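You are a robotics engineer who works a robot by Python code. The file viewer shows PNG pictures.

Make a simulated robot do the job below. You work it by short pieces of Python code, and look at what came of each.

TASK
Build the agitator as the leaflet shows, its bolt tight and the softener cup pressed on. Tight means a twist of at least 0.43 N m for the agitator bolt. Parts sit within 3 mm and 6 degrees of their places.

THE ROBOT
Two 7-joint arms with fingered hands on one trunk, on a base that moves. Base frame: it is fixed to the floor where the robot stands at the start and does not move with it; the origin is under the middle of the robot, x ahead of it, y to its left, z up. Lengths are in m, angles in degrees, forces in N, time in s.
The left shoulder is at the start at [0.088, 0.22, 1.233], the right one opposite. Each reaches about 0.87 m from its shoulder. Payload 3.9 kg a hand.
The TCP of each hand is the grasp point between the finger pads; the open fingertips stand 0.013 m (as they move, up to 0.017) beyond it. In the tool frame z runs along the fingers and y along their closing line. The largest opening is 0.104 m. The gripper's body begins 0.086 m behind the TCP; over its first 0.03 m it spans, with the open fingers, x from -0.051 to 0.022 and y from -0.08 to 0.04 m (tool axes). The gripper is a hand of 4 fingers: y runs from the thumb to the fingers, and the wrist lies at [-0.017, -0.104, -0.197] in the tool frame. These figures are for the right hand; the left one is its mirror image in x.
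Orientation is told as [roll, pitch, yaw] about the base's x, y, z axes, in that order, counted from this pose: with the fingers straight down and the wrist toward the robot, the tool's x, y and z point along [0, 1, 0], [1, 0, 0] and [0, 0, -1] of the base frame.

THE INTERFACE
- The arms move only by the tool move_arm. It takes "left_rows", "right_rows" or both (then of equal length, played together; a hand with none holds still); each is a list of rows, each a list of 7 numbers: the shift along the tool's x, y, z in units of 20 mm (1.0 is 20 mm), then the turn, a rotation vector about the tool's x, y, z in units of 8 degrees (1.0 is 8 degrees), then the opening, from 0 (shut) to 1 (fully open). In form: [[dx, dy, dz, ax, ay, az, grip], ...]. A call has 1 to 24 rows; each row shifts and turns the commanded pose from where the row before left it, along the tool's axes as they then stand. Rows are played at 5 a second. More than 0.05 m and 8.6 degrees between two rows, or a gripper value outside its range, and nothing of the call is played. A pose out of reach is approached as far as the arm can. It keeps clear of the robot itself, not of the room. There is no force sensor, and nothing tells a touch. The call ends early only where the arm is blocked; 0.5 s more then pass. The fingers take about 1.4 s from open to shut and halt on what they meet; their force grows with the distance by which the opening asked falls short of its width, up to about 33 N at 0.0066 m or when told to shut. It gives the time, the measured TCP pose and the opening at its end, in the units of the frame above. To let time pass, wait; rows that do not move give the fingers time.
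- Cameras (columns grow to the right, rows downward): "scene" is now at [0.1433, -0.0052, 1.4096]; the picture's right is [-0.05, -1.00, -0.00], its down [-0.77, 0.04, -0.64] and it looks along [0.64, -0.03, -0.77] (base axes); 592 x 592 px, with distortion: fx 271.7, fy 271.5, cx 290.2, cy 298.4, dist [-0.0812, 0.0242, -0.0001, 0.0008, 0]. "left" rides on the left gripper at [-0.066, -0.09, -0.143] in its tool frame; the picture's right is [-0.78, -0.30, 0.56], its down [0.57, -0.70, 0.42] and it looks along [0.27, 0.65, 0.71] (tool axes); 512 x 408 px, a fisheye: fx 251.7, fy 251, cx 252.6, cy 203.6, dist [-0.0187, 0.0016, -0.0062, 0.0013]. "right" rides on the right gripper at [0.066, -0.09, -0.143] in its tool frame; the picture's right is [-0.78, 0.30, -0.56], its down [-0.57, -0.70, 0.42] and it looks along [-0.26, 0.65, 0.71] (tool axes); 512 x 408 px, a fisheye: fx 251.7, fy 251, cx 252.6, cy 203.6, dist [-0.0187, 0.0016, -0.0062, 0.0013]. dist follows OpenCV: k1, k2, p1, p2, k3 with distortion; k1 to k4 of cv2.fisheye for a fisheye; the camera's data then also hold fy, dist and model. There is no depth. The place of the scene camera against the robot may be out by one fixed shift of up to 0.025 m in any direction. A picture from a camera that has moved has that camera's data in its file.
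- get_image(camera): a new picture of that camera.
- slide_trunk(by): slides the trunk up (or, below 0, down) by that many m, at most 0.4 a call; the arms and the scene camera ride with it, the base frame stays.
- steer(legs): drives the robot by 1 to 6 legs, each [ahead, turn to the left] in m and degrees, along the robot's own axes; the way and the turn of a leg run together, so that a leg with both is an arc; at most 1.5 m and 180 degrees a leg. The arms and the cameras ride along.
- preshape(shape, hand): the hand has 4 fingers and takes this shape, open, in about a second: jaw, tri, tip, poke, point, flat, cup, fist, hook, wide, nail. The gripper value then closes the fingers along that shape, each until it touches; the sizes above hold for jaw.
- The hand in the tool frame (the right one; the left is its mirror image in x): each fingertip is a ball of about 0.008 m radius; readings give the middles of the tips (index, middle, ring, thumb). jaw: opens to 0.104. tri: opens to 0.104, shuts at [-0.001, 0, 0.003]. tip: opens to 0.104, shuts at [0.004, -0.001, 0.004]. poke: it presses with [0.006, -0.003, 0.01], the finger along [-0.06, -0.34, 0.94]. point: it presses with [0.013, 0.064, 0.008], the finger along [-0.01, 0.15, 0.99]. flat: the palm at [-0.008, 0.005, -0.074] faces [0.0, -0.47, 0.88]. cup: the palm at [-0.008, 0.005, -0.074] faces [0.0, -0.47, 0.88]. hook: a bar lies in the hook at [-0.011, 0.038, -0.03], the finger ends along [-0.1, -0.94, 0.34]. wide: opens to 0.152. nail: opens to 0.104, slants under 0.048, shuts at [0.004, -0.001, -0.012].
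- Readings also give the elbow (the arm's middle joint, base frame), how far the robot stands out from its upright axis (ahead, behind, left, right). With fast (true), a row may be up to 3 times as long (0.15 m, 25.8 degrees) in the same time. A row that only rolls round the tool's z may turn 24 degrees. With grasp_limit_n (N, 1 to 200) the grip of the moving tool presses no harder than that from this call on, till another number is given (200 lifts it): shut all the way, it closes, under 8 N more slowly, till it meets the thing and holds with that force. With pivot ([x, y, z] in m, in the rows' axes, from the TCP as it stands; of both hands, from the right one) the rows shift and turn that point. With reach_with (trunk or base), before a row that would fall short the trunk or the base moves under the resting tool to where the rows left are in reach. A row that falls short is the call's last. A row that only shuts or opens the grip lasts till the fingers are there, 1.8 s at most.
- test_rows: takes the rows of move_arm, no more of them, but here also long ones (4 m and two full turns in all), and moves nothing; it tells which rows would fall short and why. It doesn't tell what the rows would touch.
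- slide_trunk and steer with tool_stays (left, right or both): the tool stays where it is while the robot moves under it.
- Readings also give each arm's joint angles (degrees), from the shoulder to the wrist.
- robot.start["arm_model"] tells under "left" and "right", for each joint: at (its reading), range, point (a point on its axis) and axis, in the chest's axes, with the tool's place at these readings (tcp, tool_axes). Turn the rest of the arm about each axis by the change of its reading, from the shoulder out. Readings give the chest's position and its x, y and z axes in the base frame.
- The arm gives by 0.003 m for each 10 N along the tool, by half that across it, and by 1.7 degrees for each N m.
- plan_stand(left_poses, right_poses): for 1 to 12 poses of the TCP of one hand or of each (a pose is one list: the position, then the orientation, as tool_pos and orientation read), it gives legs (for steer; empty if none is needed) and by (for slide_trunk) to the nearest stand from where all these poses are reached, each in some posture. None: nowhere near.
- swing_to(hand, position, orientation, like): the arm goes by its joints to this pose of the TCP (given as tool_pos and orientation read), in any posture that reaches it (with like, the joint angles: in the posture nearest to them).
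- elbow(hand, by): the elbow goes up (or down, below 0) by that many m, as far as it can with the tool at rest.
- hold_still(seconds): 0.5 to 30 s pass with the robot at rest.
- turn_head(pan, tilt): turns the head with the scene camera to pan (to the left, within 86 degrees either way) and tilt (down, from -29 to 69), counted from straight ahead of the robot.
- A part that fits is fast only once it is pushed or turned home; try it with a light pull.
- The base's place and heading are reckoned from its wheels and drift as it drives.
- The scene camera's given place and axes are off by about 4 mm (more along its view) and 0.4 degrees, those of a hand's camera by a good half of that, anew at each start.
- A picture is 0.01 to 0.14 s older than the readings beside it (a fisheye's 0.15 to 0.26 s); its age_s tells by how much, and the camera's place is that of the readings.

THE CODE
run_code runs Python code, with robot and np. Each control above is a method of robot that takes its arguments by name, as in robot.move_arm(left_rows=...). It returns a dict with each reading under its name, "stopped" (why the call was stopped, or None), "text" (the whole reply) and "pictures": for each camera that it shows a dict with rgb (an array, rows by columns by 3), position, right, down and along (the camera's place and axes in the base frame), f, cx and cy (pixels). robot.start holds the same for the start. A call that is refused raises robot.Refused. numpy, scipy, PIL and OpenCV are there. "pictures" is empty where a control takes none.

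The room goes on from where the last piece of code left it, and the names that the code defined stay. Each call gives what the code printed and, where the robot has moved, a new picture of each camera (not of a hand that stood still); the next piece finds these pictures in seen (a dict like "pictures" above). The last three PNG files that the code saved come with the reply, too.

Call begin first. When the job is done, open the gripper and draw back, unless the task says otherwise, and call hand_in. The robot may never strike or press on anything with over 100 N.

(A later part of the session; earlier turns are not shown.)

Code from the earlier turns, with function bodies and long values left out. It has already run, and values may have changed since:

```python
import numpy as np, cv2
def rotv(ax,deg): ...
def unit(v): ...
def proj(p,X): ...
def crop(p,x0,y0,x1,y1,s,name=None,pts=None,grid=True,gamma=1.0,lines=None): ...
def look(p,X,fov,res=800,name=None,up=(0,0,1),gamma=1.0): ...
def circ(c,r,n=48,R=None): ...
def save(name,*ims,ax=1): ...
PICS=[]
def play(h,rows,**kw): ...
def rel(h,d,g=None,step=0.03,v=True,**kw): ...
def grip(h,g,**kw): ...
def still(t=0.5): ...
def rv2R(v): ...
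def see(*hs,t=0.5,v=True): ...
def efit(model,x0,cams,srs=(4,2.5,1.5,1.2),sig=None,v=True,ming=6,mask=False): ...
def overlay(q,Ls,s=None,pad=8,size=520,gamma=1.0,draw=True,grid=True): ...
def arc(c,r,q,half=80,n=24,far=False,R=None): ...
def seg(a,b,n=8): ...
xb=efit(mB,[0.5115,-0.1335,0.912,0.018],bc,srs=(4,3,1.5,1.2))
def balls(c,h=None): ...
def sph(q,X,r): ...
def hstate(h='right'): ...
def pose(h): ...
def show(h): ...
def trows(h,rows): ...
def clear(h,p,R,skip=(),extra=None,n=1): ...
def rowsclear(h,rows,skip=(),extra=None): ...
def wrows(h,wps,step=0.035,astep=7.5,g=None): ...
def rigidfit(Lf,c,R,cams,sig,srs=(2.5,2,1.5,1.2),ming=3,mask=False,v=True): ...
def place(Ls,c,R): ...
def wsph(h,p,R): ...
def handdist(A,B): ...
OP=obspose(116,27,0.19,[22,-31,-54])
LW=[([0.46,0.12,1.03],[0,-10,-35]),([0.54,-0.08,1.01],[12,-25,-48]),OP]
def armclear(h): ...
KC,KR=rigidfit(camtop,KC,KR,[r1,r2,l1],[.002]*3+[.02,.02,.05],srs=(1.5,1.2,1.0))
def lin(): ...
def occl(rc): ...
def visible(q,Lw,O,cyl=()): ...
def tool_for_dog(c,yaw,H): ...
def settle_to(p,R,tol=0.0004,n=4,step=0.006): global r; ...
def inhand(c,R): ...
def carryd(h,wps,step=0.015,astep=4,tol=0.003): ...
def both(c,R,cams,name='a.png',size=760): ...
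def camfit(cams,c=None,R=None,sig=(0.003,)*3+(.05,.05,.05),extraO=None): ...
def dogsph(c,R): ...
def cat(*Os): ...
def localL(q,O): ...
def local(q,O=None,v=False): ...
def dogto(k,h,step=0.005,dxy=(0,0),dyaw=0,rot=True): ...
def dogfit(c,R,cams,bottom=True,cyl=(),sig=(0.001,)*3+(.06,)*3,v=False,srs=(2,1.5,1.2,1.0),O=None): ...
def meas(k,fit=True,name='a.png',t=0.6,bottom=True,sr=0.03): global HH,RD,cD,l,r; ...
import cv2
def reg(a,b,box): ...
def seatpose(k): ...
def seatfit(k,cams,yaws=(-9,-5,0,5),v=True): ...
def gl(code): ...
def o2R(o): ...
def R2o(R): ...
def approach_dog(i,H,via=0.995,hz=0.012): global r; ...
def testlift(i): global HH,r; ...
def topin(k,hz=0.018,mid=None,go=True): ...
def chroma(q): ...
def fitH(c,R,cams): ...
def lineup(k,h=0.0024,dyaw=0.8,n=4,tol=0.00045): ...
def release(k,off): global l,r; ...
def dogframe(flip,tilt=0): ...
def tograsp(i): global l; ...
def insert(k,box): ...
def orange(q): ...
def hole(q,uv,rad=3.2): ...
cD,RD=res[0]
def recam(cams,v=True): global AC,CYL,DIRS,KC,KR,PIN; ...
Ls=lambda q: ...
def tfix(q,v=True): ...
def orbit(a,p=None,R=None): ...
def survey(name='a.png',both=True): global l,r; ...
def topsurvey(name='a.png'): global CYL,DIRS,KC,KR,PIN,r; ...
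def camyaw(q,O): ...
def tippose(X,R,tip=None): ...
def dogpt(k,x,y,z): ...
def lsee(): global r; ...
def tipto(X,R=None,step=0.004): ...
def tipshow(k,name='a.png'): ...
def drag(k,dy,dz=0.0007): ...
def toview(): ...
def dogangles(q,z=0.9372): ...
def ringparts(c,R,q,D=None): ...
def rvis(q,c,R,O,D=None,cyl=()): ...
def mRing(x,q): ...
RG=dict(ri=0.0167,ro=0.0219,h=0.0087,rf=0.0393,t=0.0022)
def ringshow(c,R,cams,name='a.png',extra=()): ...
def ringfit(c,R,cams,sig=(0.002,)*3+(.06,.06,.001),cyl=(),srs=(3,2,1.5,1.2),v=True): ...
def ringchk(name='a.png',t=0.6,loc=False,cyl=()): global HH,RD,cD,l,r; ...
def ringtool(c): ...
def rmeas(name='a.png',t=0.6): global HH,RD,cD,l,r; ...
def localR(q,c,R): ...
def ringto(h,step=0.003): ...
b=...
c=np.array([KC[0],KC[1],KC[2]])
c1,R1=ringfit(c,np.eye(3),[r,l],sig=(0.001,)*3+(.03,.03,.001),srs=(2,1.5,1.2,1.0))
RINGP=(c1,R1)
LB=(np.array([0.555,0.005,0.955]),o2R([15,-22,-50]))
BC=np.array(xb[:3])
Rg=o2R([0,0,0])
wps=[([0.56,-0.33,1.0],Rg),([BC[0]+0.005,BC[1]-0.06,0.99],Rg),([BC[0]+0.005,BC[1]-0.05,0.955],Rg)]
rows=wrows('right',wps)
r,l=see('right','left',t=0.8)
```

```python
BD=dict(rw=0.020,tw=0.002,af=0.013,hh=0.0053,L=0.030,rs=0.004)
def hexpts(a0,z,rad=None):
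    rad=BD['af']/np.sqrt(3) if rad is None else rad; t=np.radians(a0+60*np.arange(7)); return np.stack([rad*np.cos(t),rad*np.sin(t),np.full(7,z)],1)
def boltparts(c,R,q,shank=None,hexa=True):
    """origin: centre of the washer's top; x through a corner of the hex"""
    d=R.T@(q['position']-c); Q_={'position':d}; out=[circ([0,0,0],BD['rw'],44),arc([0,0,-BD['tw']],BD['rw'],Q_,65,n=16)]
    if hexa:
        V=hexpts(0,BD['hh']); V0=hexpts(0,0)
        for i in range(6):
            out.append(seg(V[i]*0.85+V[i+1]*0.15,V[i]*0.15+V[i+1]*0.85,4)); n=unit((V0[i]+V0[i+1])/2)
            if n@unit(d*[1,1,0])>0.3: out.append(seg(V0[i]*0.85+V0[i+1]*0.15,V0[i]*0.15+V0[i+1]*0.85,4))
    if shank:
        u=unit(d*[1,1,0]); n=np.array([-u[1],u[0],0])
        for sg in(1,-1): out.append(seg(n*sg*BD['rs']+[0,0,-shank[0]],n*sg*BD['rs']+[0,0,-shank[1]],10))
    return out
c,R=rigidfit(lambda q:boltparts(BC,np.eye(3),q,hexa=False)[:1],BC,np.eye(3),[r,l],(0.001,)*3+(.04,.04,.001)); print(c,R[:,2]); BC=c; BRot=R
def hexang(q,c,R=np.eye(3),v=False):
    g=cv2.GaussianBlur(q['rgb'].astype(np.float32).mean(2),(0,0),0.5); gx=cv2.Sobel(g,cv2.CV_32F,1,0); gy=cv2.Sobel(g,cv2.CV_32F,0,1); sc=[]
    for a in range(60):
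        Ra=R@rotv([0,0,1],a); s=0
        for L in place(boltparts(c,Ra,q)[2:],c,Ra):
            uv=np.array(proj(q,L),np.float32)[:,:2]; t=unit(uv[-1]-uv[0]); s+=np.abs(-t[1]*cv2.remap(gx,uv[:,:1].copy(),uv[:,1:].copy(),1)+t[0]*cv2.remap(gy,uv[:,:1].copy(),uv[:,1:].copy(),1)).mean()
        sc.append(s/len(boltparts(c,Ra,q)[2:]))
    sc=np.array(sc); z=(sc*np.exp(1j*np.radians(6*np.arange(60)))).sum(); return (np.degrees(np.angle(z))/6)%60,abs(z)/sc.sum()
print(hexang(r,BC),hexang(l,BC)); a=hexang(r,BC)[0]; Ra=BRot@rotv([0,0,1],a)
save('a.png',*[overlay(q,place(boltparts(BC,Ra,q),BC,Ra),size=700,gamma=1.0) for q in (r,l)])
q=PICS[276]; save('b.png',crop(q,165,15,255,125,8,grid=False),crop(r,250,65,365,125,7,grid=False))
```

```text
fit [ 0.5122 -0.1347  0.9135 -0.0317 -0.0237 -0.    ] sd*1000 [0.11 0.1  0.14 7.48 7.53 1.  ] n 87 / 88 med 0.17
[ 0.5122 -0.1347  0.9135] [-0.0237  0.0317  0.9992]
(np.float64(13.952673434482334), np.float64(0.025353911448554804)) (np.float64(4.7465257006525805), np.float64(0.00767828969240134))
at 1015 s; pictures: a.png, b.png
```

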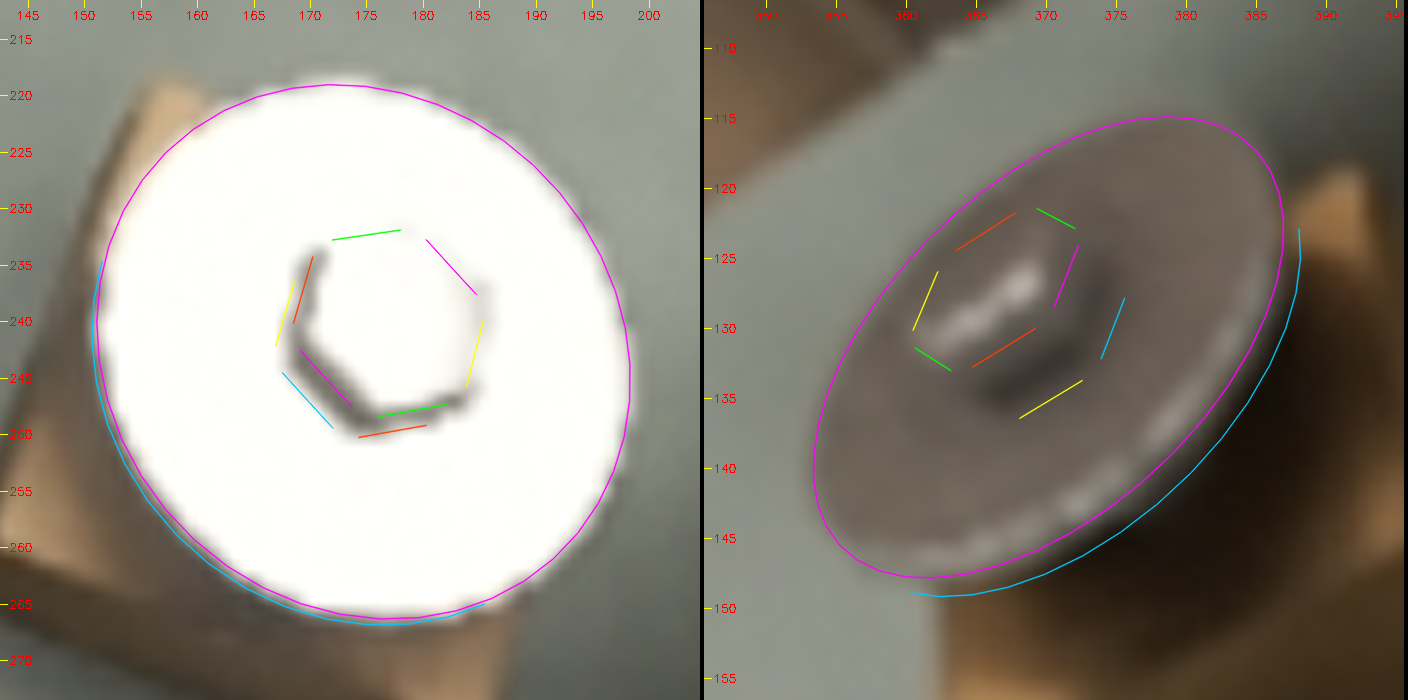

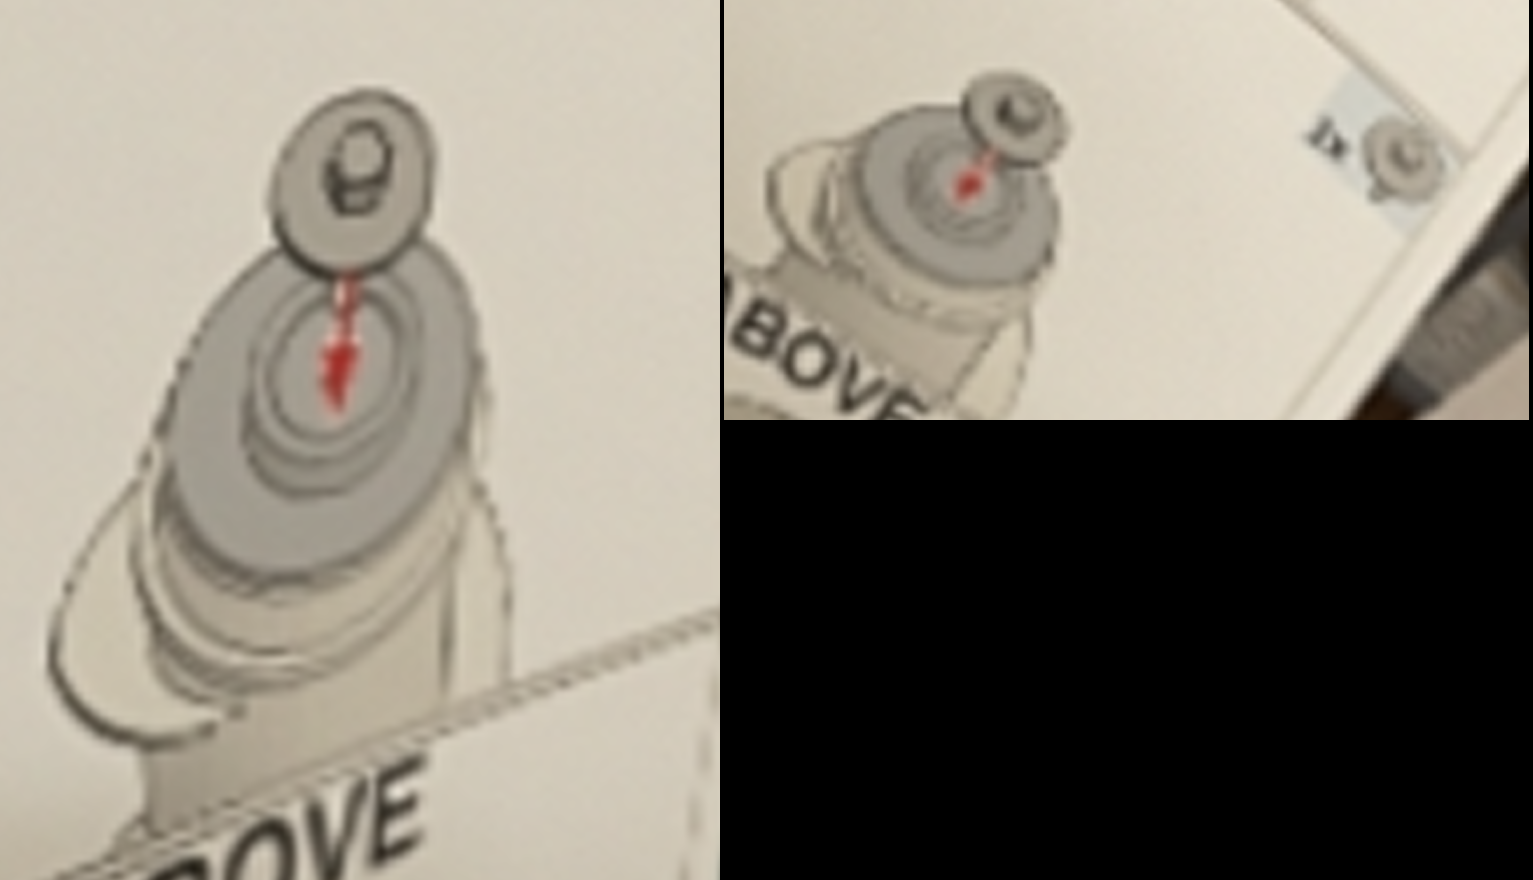

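```python
BC=np.array([0.5122,-0.1347,0.9140])
gR=o2R([0,0,0]); gR=rotv([0,1,0],-0.8)@gR
print('ball z offsets',[(gR@np.array(t_))[2] for t_ in ([0.009,0.026,0.0037],[-0.011,0.026,0.004],[0,-0.028,0.0028])])
gp=np.array([BC[0],BC[1]+0.0006,0.9130+0.0034])
play('right',wrows('right',[(gp+[0,0,0.04],gR)],g=0.47)); r=see('right',v=False)
settle_to(gp+[0,0,0.012],gR,n=1,step=0.01); settle_to(gp,gR,n=4,step=0.004); hstate(); l=see('left',t=0,v=False)
def boltshow(c,R,cams,name='a.png',shank=None,extra=()):
    save(name,*[overlay(q,place(boltparts(c,R,q,shank=shank,hexa=False),c,R)+[sph(q,balls(r)[i],0.008) for i in (0,1,3)]+list(extra),size=780,gamma=0.7) for q in cams])
print([((b_-BC)*1000).round(1) for b_ in balls(r)]); boltshow(BC,BRot,[r,l])
```

```text
ball z offsets [np.float64(-0.0033366226500166486), np.float64(-0.0036365934072194396), np.float64(-0.003190668116722119)]
settled, err mm [ 0.57 -0.48 -0.09] deg [ 0.04  0.07 -0.08] sd [0.12 0.09 0.11]
settled, err mm [0.17 0.08 0.11] deg [ 0.06 -0.44  0.38] sd [0.13 0.08 0.11]
t 1020.2 gap 0.0487 tips mm [[10.1, 32.7, 3.7], [-10.9, 32.2, 4.9], [-30.7, -6.1, -53.6], [0.0, -32.7, 3.1]]
[array([32.9, 11. , -0.5]), array([ 32.5, -10. ,  -1.7]), array([ -6.9, -30.1,  55.9]), array([-32.5,   0.5,  -1.3])]
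at 1020 s; pictures: scene, right, a.png
```

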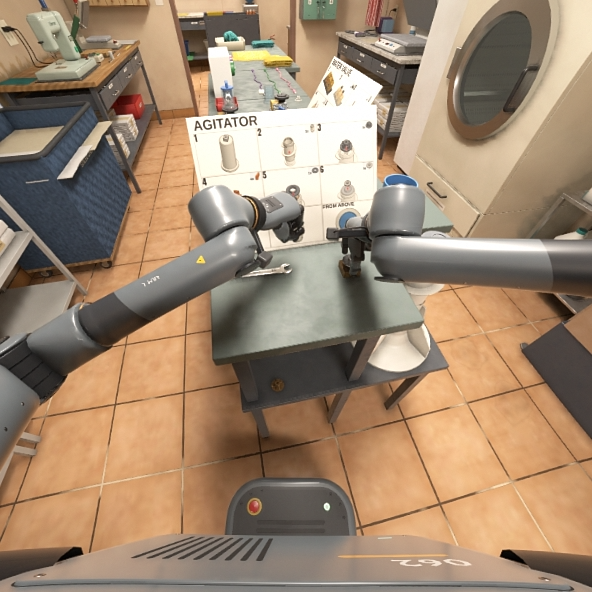

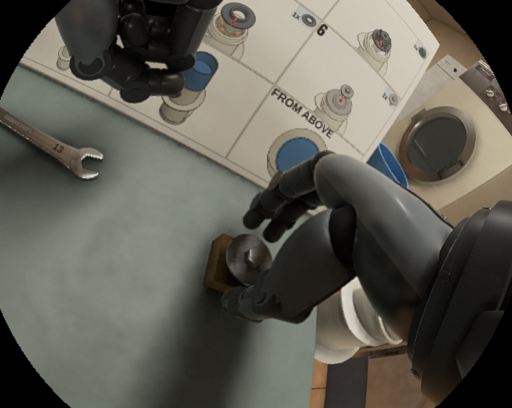

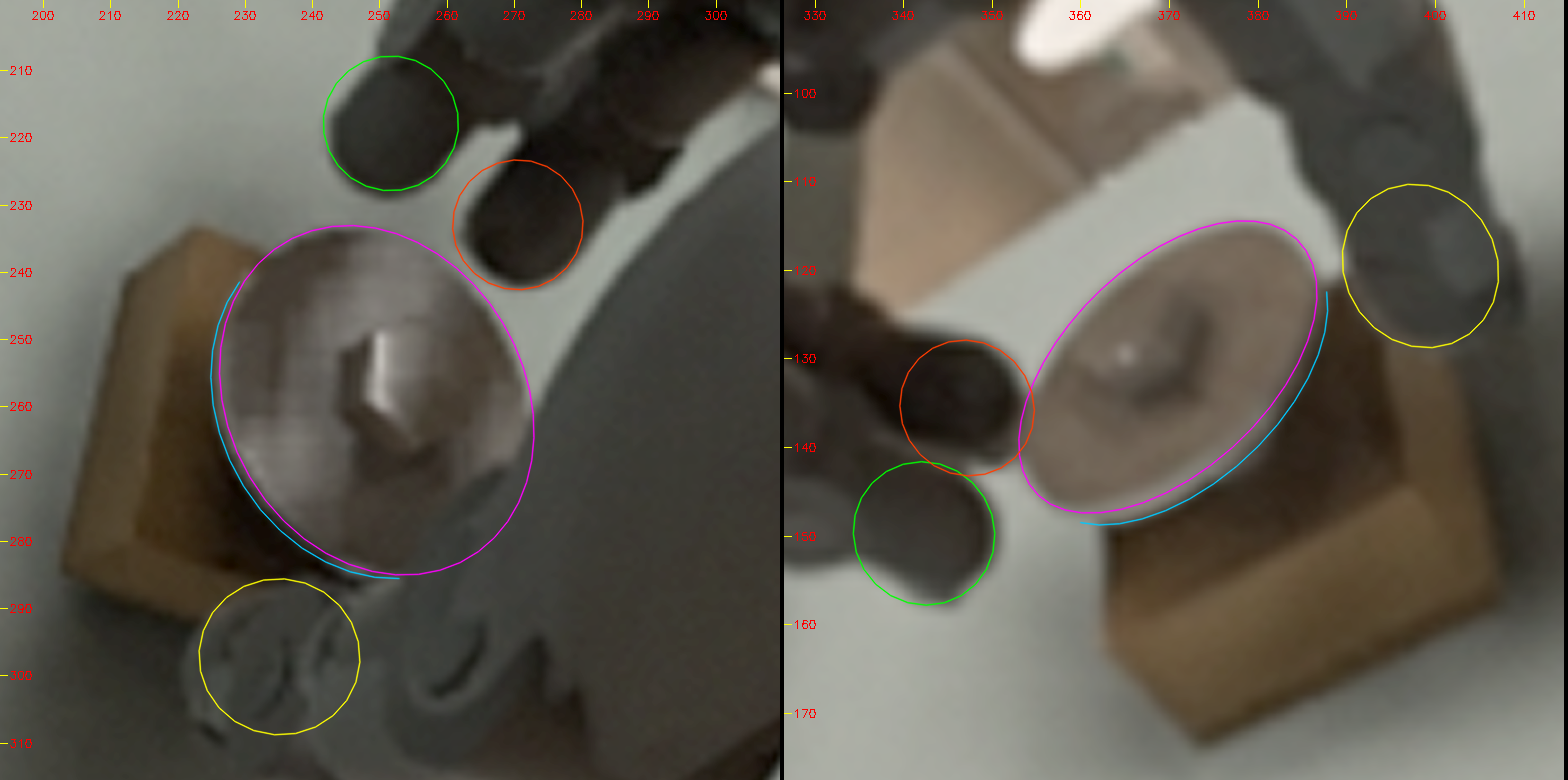

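```python
HH=inhand(BC,BRot)
def boltfit(c,R,cams,sig=(0.002,)*3+(.06,.06,.001),shank=None,cyl=(),srs=(3,2,1.5,1.2),v=False):
    O=occl(r); L0={}
    for q in cams:
        P_=place(boltparts(c,R,q,shank=shank,hexa=False),c,R); Lw=visible(q,P_[:2],O,cyl)
        if shank: Lw+=visible(q,P_[2:],O,list(cyl)+[(c,BD['rw']+0.001,c[2]-0.0035,c[2]+0.0015)])
        L0[id(q)]=[(L-c)@R for L in Lw]
    return rigidfit(lambda q:L0[id(q)],c,R,cams,sig,srs=srs,v=v)
def boltchk(name='a.png',t=0.6,shank=None,cyl=()):
    global r,l,HH,cD,RD
    r,l=see('right','left',t=t,v=False)
    c=r['tp']+r['tR']@HH[0]; R=r['tR']@HH[1]; c1,R1=boltfit(c,R,[r,l],shank=shank,cyl=cyl)
    print('at',c1.round(4),'in-hand change mm',((c1-c)*1000).round(2),'axis',R1[:,2].round(3),'balls z',[round(float((balls(r)[i]-c1)@R1[:,2]*1000),1) for i in (0,1,3)]); hstate()
    cD,RD=c1,R1; HH=inhand(c1,R1); boltshow(c1,R1,[r,l],name,shank=shank)
grip('right',0.0,grasp_limit_n=6); boltchk('b.png',t=1.0)
rel('right',[0,0,0.006],step=0.002,v=False); boltchk(t=1.5)
```

```text
right gap 0.0335 tips [[0.0084, 0.023, 0.0039], [-0.0107, 0.024, 0.0034], [-0.0291, -0.0074, -0.0551], [-0.0003, -0.0267, 0.0027]]
at [ 0.5119 -0.1356  0.9137] in-hand change mm [-0.23 -1.17 -0.32] axis [0.008 0.006 1.   ] balls z [-2.0, 0.1, -0.5]
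t 1022.3 gap 0.031 tips mm [[9.1, 22.1, 5.6], [-10.7, 24.0, 3.4], [-29.6, -5.8, -63.4], [0.6, -26.0, 2.6]]
at [ 0.5123 -0.1361  0.92  ] in-hand change mm [-0.2  -0.03  0.08] axis [-0.002 -0.03   1.   ] balls z [-2.7, 0.1, -0.4]
t 1024.8 gap 0.031 tips mm [[9.1, 22.1, 5.6], [-10.7, 24.0, 3.4], [-29.9, -5.2, -64.4], [0.6, -26.0, 2.6]]
at 1025 s; pictures: scene, right, b.png, a.png
```

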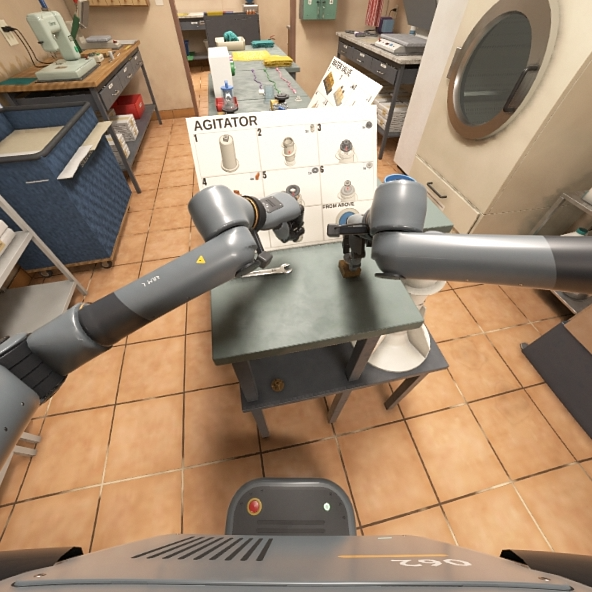

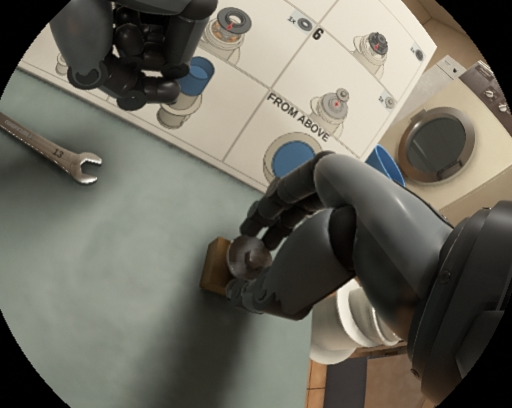

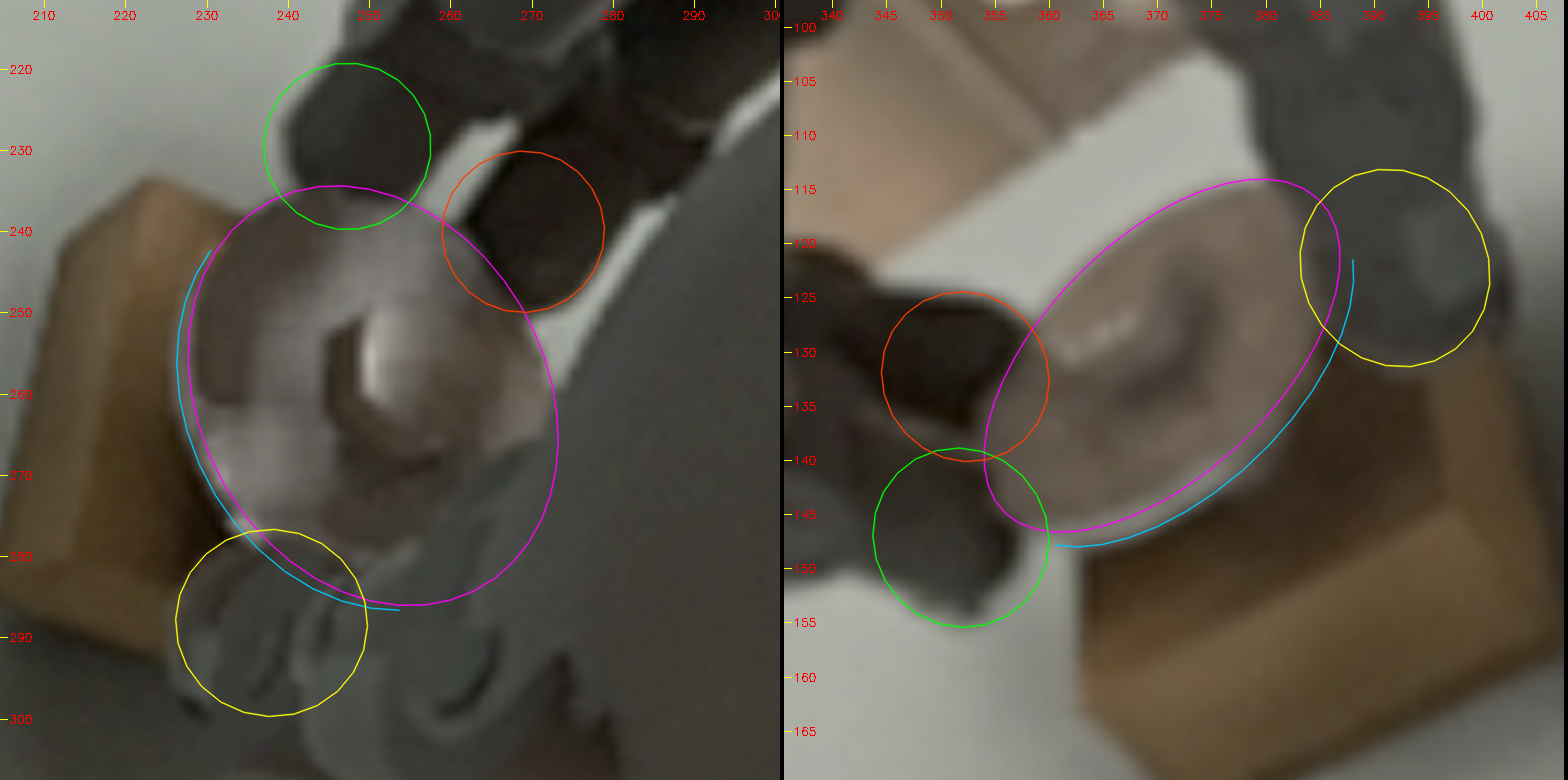

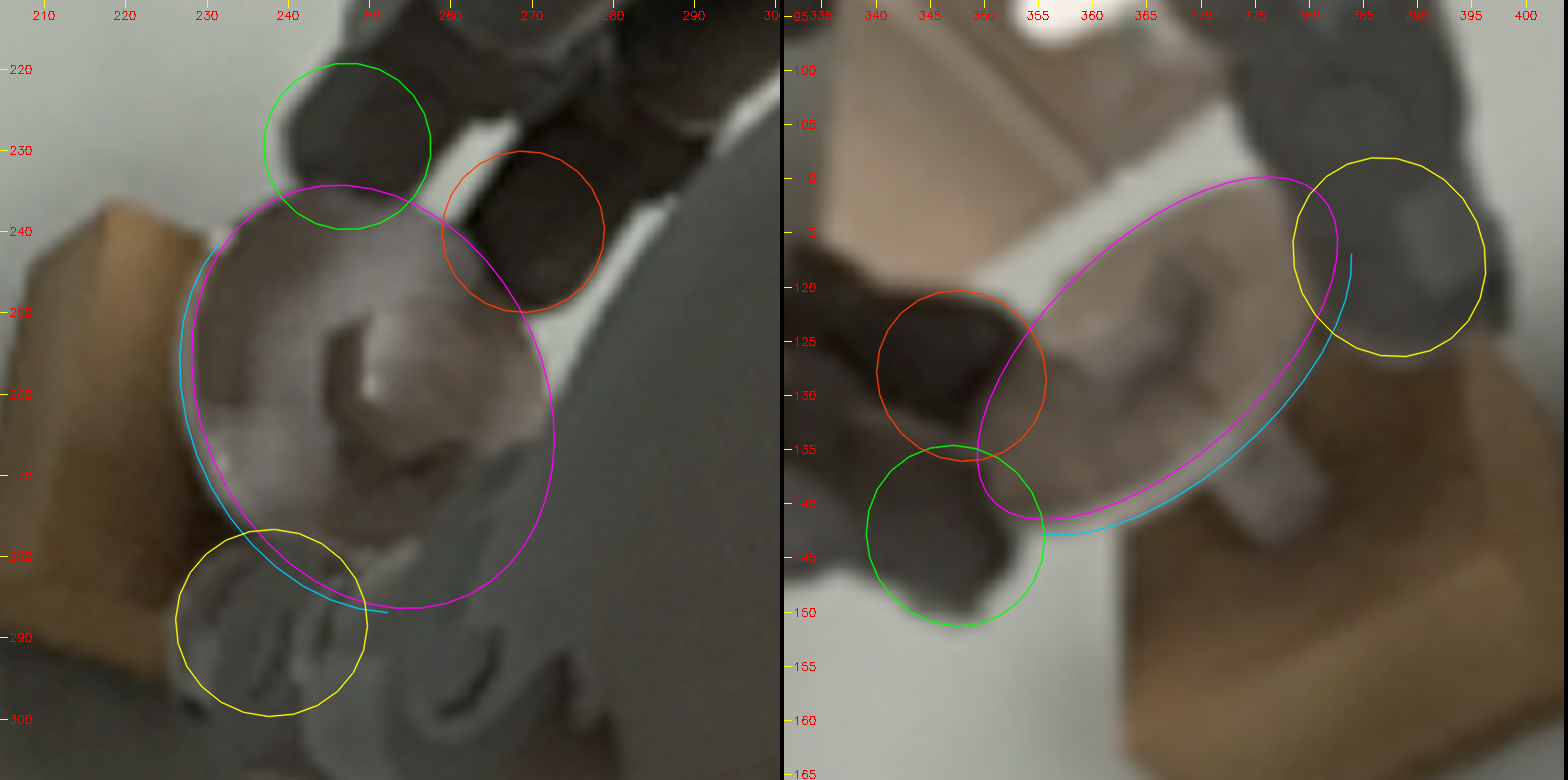

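```python
rel('right',[0,0,0.008],step=0.003,v=False); boltchk('b.png')
rel('right',[0,0,0.012],step=0.004,v=False); boltchk(t=1.5)
save('b.png',look(l,cD-[0,0,0.02],22,res=780,gamma=0.6),look(r,cD-[0,0,0.02],28,res=780,gamma=0.6))
```

```text
at [ 0.5128 -0.1363  0.9268] in-hand change mm [ 0.68 -0.19 -0.33] axis [ 0.031 -0.014  0.999] balls z [-1.5, 1.0, -0.9]
t 1026.4 gap 0.031 tips mm [[9.1, 22.1, 5.6], [-10.7, 24.0, 3.4], [-29.9, -5.2, -64.4], [0.6, -26.0, 2.6]]
at [ 0.5128 -0.136   0.9391] in-hand change mm [-0.83  0.36  0.91] axis [0.017 0.017 1.   ] balls z [-2.4, -0.4, -1.4]
t 1028.8 gap 0.031 tips mm [[9.1, 22.1, 5.6], [-10.7, 24.0, 3.4], [-29.9, -5.2, -64.4], [0.6, -26.0, 2.6]]
at 1029 s; pictures: scene, right, a.png, b.png
```

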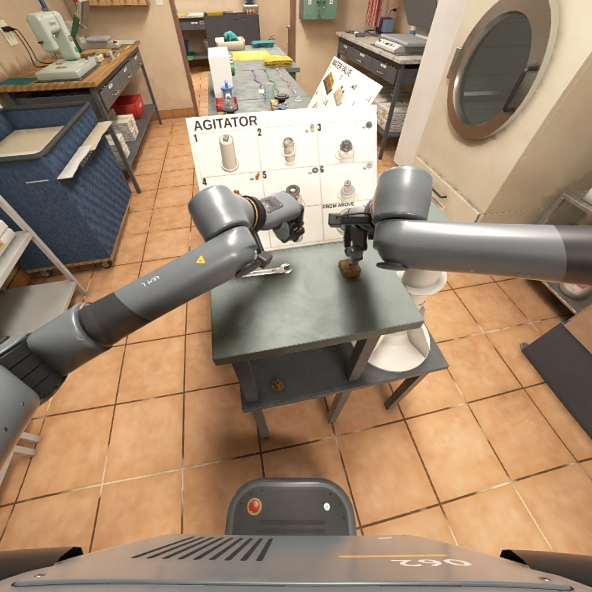

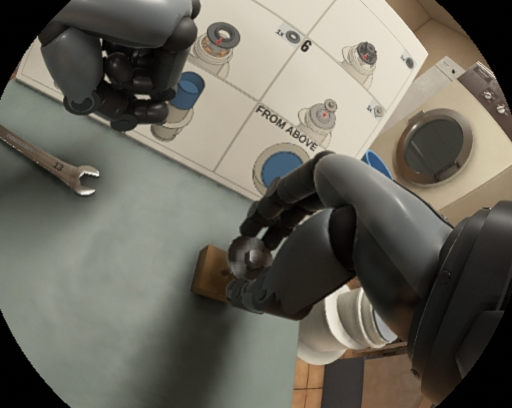

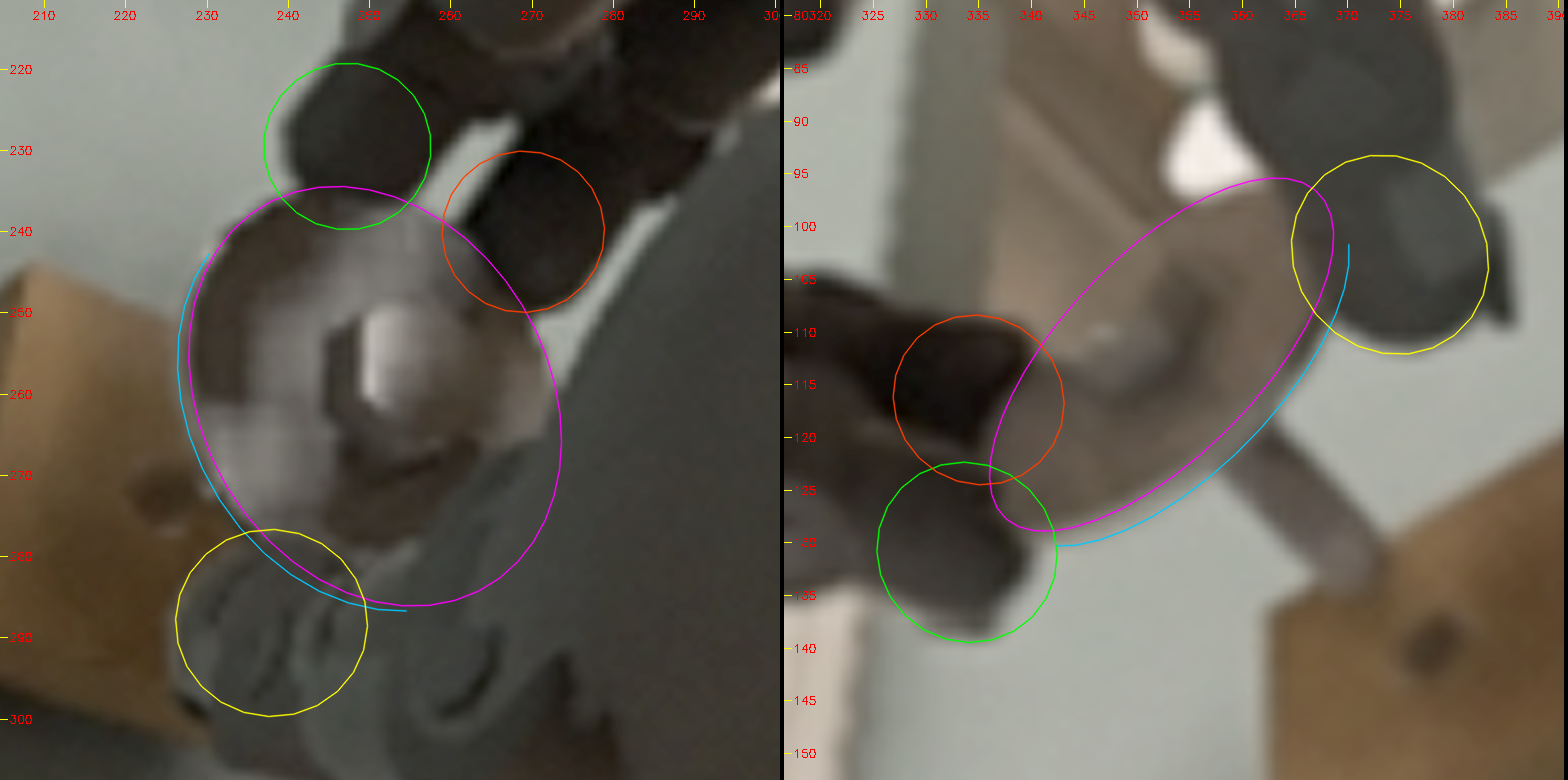

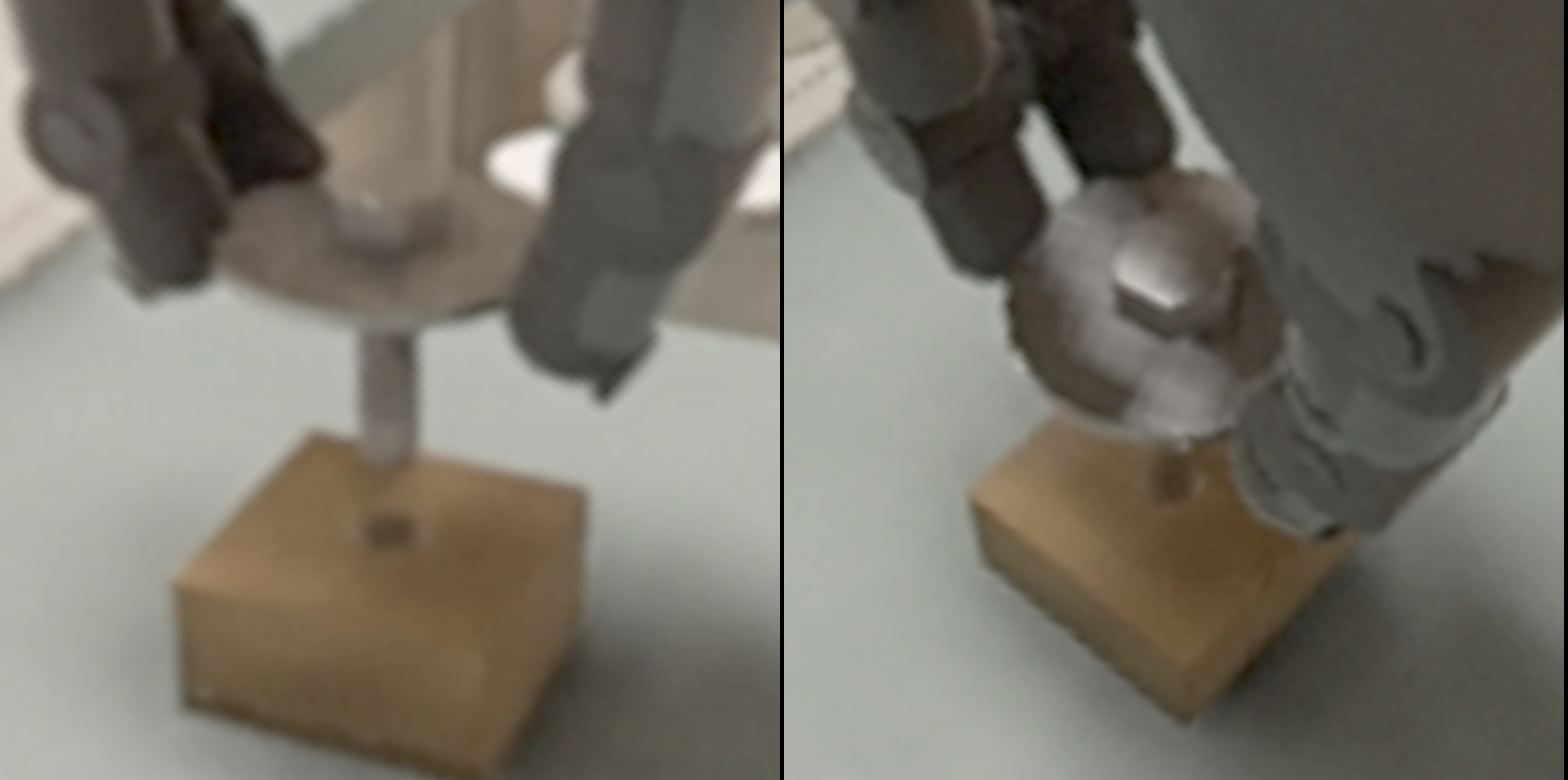

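```python
pairs=[(r,l)]
pa,Ra=pose('right')
for yw in (-35,55):
    R=rotv([0,0,1],yw)@Ra; p=np.array([0.505,-0.165,0.952])
    print(clear('right',p,R,skip=('bolt',)),handdist(wsph('left',*pose('left')),wsph('right',p,R)))
    carryd('right',[(p,R)],step=0.01,astep=4); pairs.append(tuple(see('right','left',v=False)))
def multifit(pairs,H,free=True):
    global r
    cams=[]; L0={}; own={}
    for j,(a,b) in enumerate(pairs):
        r=a; O=occl(a); c=a['tp']+a['tR']@H[0]; R=a['tR']@H[1]
        for q in (a,b):
            P_=place(boltparts(c,R,q,shank=(0.012,0.026),hexa=False),c,R); Lw=[(0,L) for L in visible(q,P_[:2],O)]
            if q is b:
                Lw+=[(1,L) for L in visible(q,P_[2:],O,[(c,BD['rw']+0.001,c[2]-0.0035,c[2]+0.0015)])]
                Lw+=[(2,L) for L in place([arc([0,0,-BD['L']],BD['rs']*0.85,{'position':R.T@(q['position']-c)},55,n=6)],c,R)]
            L0[id(q)]=[(t_,(L-c)@R) for t_,L in Lw]; own[id(q)]=(j,q is b); cams.append(q)
    def m(x,q):
        j,isl=own[id(q)]; a=pairs[j][0]; R=a['tR']@rv2R(x[3:6])@H[1]; c=a['tp']+a['tR']@(H[0]+x[:3])+(x[8+3*j:11+3*j] if isl else 0)
        return [(L*[1+x[6]*(t_>0),1+x[6]*(t_>0),1]-[0,0,x[7]*(t_==2)])@R.T+c for t_,L in L0[id(q)]]
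    x=efit(m,np.zeros(8+3*len(pairs)),cams,srs=(2.5,2,1.5,1.2),sig=(0.001,)*3+(.05,.05,.001,0.15 if free else 1e-4,0.002 if free else 1e-6)+(0.0003,)*(3*len(pairs)),ming=3)
    save('a.png',*[overlay(b,m(x,b),size=520,gamma=0.6) for a,b in pairs])
    if free: BD['rs']*=1+x[6]; BD['L']+=x[7]
    return (H[0]+x[:3],rv2R(x[3:6])@H[1])
H1=multifit(pairs,HH); H1=multifit(pairs,H1); print(BD,H1, 'tip in tool',H1[0]-H1[1][:,2]*BD['L'])
```

```text
('table', 0.055) 0.0527645018279279
at [0.503, -0.1633, 0.9536] [-0.5, -1.3, -35.0] tips [[9.1, 22.1, 5.6], [0.6, -26.0, 2.6]] d 48.9 q [78.2, 63.7, -82.1, 119.2, 51.5, -90.1, 110.5] elb [0.2208, -0.4104, 1.192]
('table', 0.055) 0.0902854756900601
at [0.505, -0.1642, 0.9499] [0.1, -1.1, 55.2] tips [[9.1, 22.1, 5.6], [0.6, -26.0, 2.6]] d 48.9 q [77.2, 78.1, -78.8, 111.2, 101.6, -41.3, -9.7] elb [0.1699, -0.4561, 1.2123]
fit [ 0.0002 -0.0002 -0.0001 -0.0092  0.0171 -0.     -0.0812 -0.0005  0.0002  0.0002 -0.      0.0001  0.0001  0.     -0.0002 -0.0001  0.    ] sd*1000 [ 0.1   0.17  0.21  5.63  5.07  1.   19.32  0.21  0.2   0.24  0.2   0.2   0.26  0.19  0.2   0.28  0.21] n 203 / 262 med 0.21
fit [-0.      0.     -0.      0.0004  0.0012 -0.     -0.0044 -0.      0.0002  0.0002 -0.0001  0.0001  0.0001 -0.     -0.0002 -0.0001 -0.    ] sd*1000 [ 0.1   0.17  0.21  5.64  5.05  1.   20.4   0.22  0.2   0.24  0.2   0.2   0.26  0.19  0.2   0.28  0.21] n 206 / 267 med 0.22
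{'rw': 0.02, 'tw': 0.002, 'af': 0.013, 'hh': 0.0053, 'L': np.float64(0.029455183104755738), 'rs': np.float64(0.0036588093461301626)} (array([-0.0015, -0.001 ,  0.002 ]), array([[-0.0067,  1.    , -0.0006],
       [ 0.9995,  0.0067,  0.031 ],
       [ 0.031 , -0.0004, -0.9995]])) tip in tool [-0.0015 -0.0019  0.0315]
at 1037 s; pictures: scene, right, a.png
```

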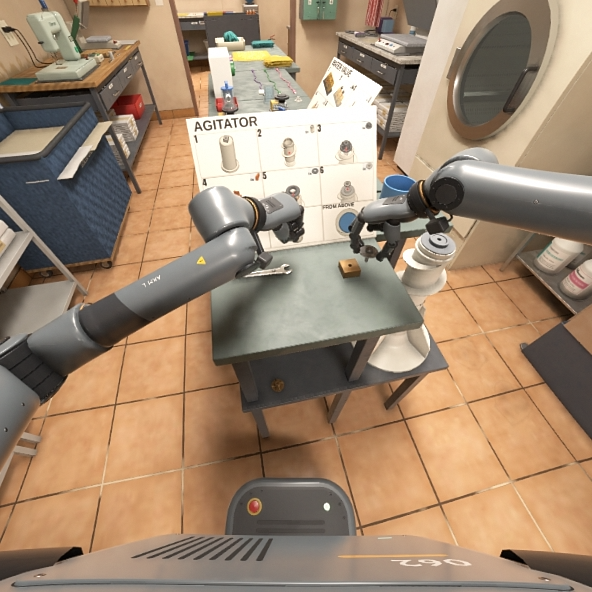

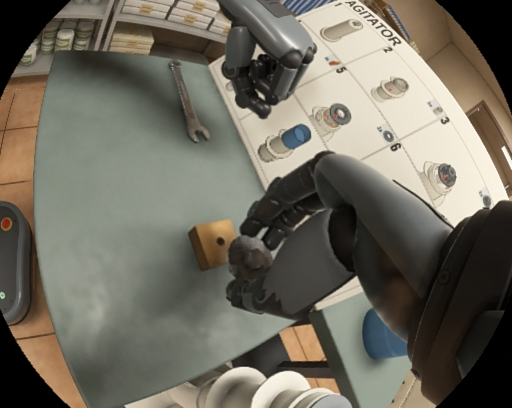

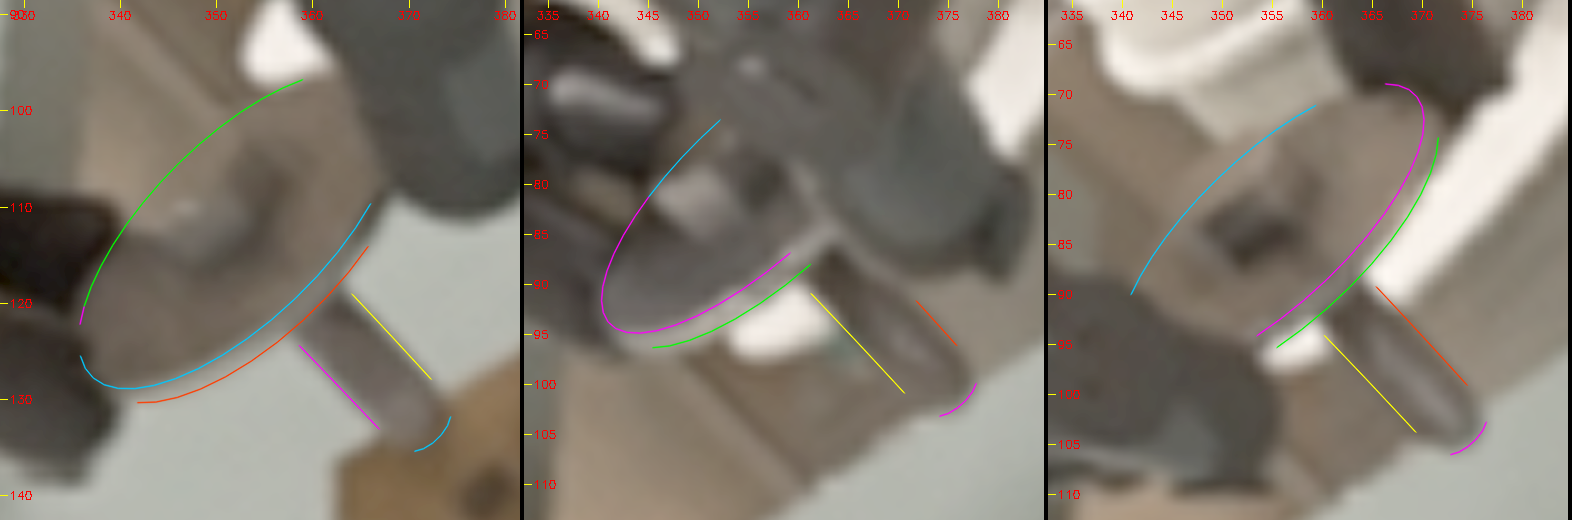

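```python
HH=H1; r,l=pairs[-1]
def bolttool(c,yaw):
    """tool pose for an upright bolt with its washer-top centre at c, hand at about this yaw"""
    R=o2R([0,0,yaw]); a=(R@HH[1])[:,2]; R=rv2R(np.cross(a,[0,0,1]))@R; return np.array(c)-R@HH[0],R
for yw in (90,75,60,30,0,-30,-50,-70,-90):
    p,R=bolttool([KC[0],KC[1],0.962],yw); print(yw,clear('right',p,R,skip=('post','boss','auger')),round(handdist(wsph('left',*OP),wsph('right',p,R)),3))
pT,RT=bolttool([KC[0],KC[1],KC[2]+BD['L']+0.008],60); pa,Ra=pose('right')
wps=[([pa[0],pa[1],1.0],RT),([pT[0],pT[1],1.0],RT),(pT,RT)]
rows=wrows('right',wps,step=0.03); print(rowsclear('right',rows)); trows('right',rows)
carryd('right',wps,step=0.012,astep=3)
play('left',wrows('left',[([0.545,0.0,1.0],o2R([15,-22,-50]))])); lin()
RCp=RINGP[0]
def localB(q,c):
    O=occl(r); cy=[(c,BD['rw']+0.001,c[2]-0.004,c[2]+0.002),(c,0.005,c[2]-BD['L']-0.001,c[2])]
    L0=[]
    for Ls in rvis(q,RCp,np.eye(3),O,cyl=cy)[:4]: L0+=Ls
    L0+=visible(q,[circ(KC,0.0046,20)],O,cy)
    x=efit(lambda x,qq:[L+x for L in L0],[0,0,0],[q],srs=(2.5,2,1.5,1.2),sig=(0.0007,)*3,v=False,ming=4)
    q=dict(q); q['position']=q['position']-x; q['tp']=q['tp']-x; q['loc']=x; q['L0']=L0; return q
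def bmeas(name='a.png',t=0.6,shank=(0.012,0.026),fit=True,sr=0.015):
    global r,l,HH,cD,RD
    r,l=see('right','left',t=t,v=False); c=r['tp']+r['tR']@HH[0]
    r,l=localB(r,c),localB(l,c); c=r['tp']+r['tR']@HH[0]; R=r['tR']@HH[1]
    if shank: 
        s1=min(shank[1],c[2]-0.9505); shank=(shank[0],s1) if s1>shank[0]+0.003 else None
    c1,R1=boltfit(c,R,[r,l],sig=(0.0007,)*3+(sr,sr,.001),shank=shank,srs=(2,1.5,1.2,1.0)) if fit else (c,R)
    cD,RD=c1,R1; b=c1-R1[:,2]*BD['L']
    print('loc',(r['loc']*1000).round(1),(l['loc']*1000).round(1),'fit-rigid',((c1-c)*1000).round(2)); print('tip - hole mm: rigid',((c-R[:,2]*BD['L']-KC)*1000).round(2),'fit',((b-KC)*1000).round(2),'axis',R1[:,2].round(3),'washer z %.4f'%c1[2]); hstate()
    save(name,*[overlay(q,place(boltparts(c1,R1,q,shank=shank,hexa=False),c1,R1)+[circ(b,0.0037,14),circ(KC,0.0046,20)],size=780,gamma=0.6,pad=12) for q in (r,l)])
bmeas(t=1.0)
```

```text
90 ('table', 0.094) 0.053
75 ('table', 0.094) 0.056
60 ('table', 0.095) 0.056
30 ('table', 0.1) 0.06
0 ('side', 0.102) 0.066
-30 ('table', 0.1) 0.033
-50 ('table', 0.097) 0.021
-70 ('table', 0.095) 0.015
-90 ('table', 0.096) 0.01
{'bolt': 0.028, 'post': 0.053, 'boss': 0.027}
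9 every row is in reach
at [0.5034, -0.1658, 0.9999] [-0.1, -2.0, 60.3] tips [[9.1, 22.1, 5.6], [0.6, -26.0, 2.6]] d 48.9 q [79.1, 79.3, -73.0, 109.1, 110.7, -48.6, -18.2] elb [0.1638, -0.456, 1.224]
at [0.5476, -0.3304, 1.001] [0.0, -2.0, 60.3] tips [[9.1, 22.1, 5.6], [0.6, -26.0, 2.6]] d 48.9 q [74.6, 80.4, -68.8, 81.8, 126.7, -63.3, -48.7] elb [0.16, -0.4593, 1.2117]
at [0.5497, -0.3345, 0.988] [-0.3, -1.4, 59.8] tips [[9.1, 22.1, 5.6], [0.6, -26.0, 2.6]] d 48.9 q [73.5, 80.2, -69.1, 81.8, 125.9, -62.0, -49.0] elb [0.159, -0.4635, 1.2079]
left pos [ 0.6489 -0.223   0.978 ] ori [ 21.9 -30.9 -53.9] gap 0.0 q [66.1, 0.8, -54.6, 55.3, 8.8, -31.1, 29.3] elb [0.257 0.147 1.046] t 1046.4
('table', 0.115)
loc [-0.4 -0.   0.7] [-0.6  1.1  0.8] fit-rigid [ 0.07 -0.12 -0.12]
tip - hole mm: rigid [ 2.65 -0.54  7.75] fit [ 2.81 -0.68  7.62] axis [-0.005  0.009  1.   ] washer z 0.9853
t 1047.4 gap 0.031 tips mm [[9.1, 22.1, 5.6], [-10.7, 24.0, 3.4], [-29.9, -5.2, -64.4], [0.6, -26.0, 2.6]]
at 1047 s; pictures: scene, right, left, a.png
```

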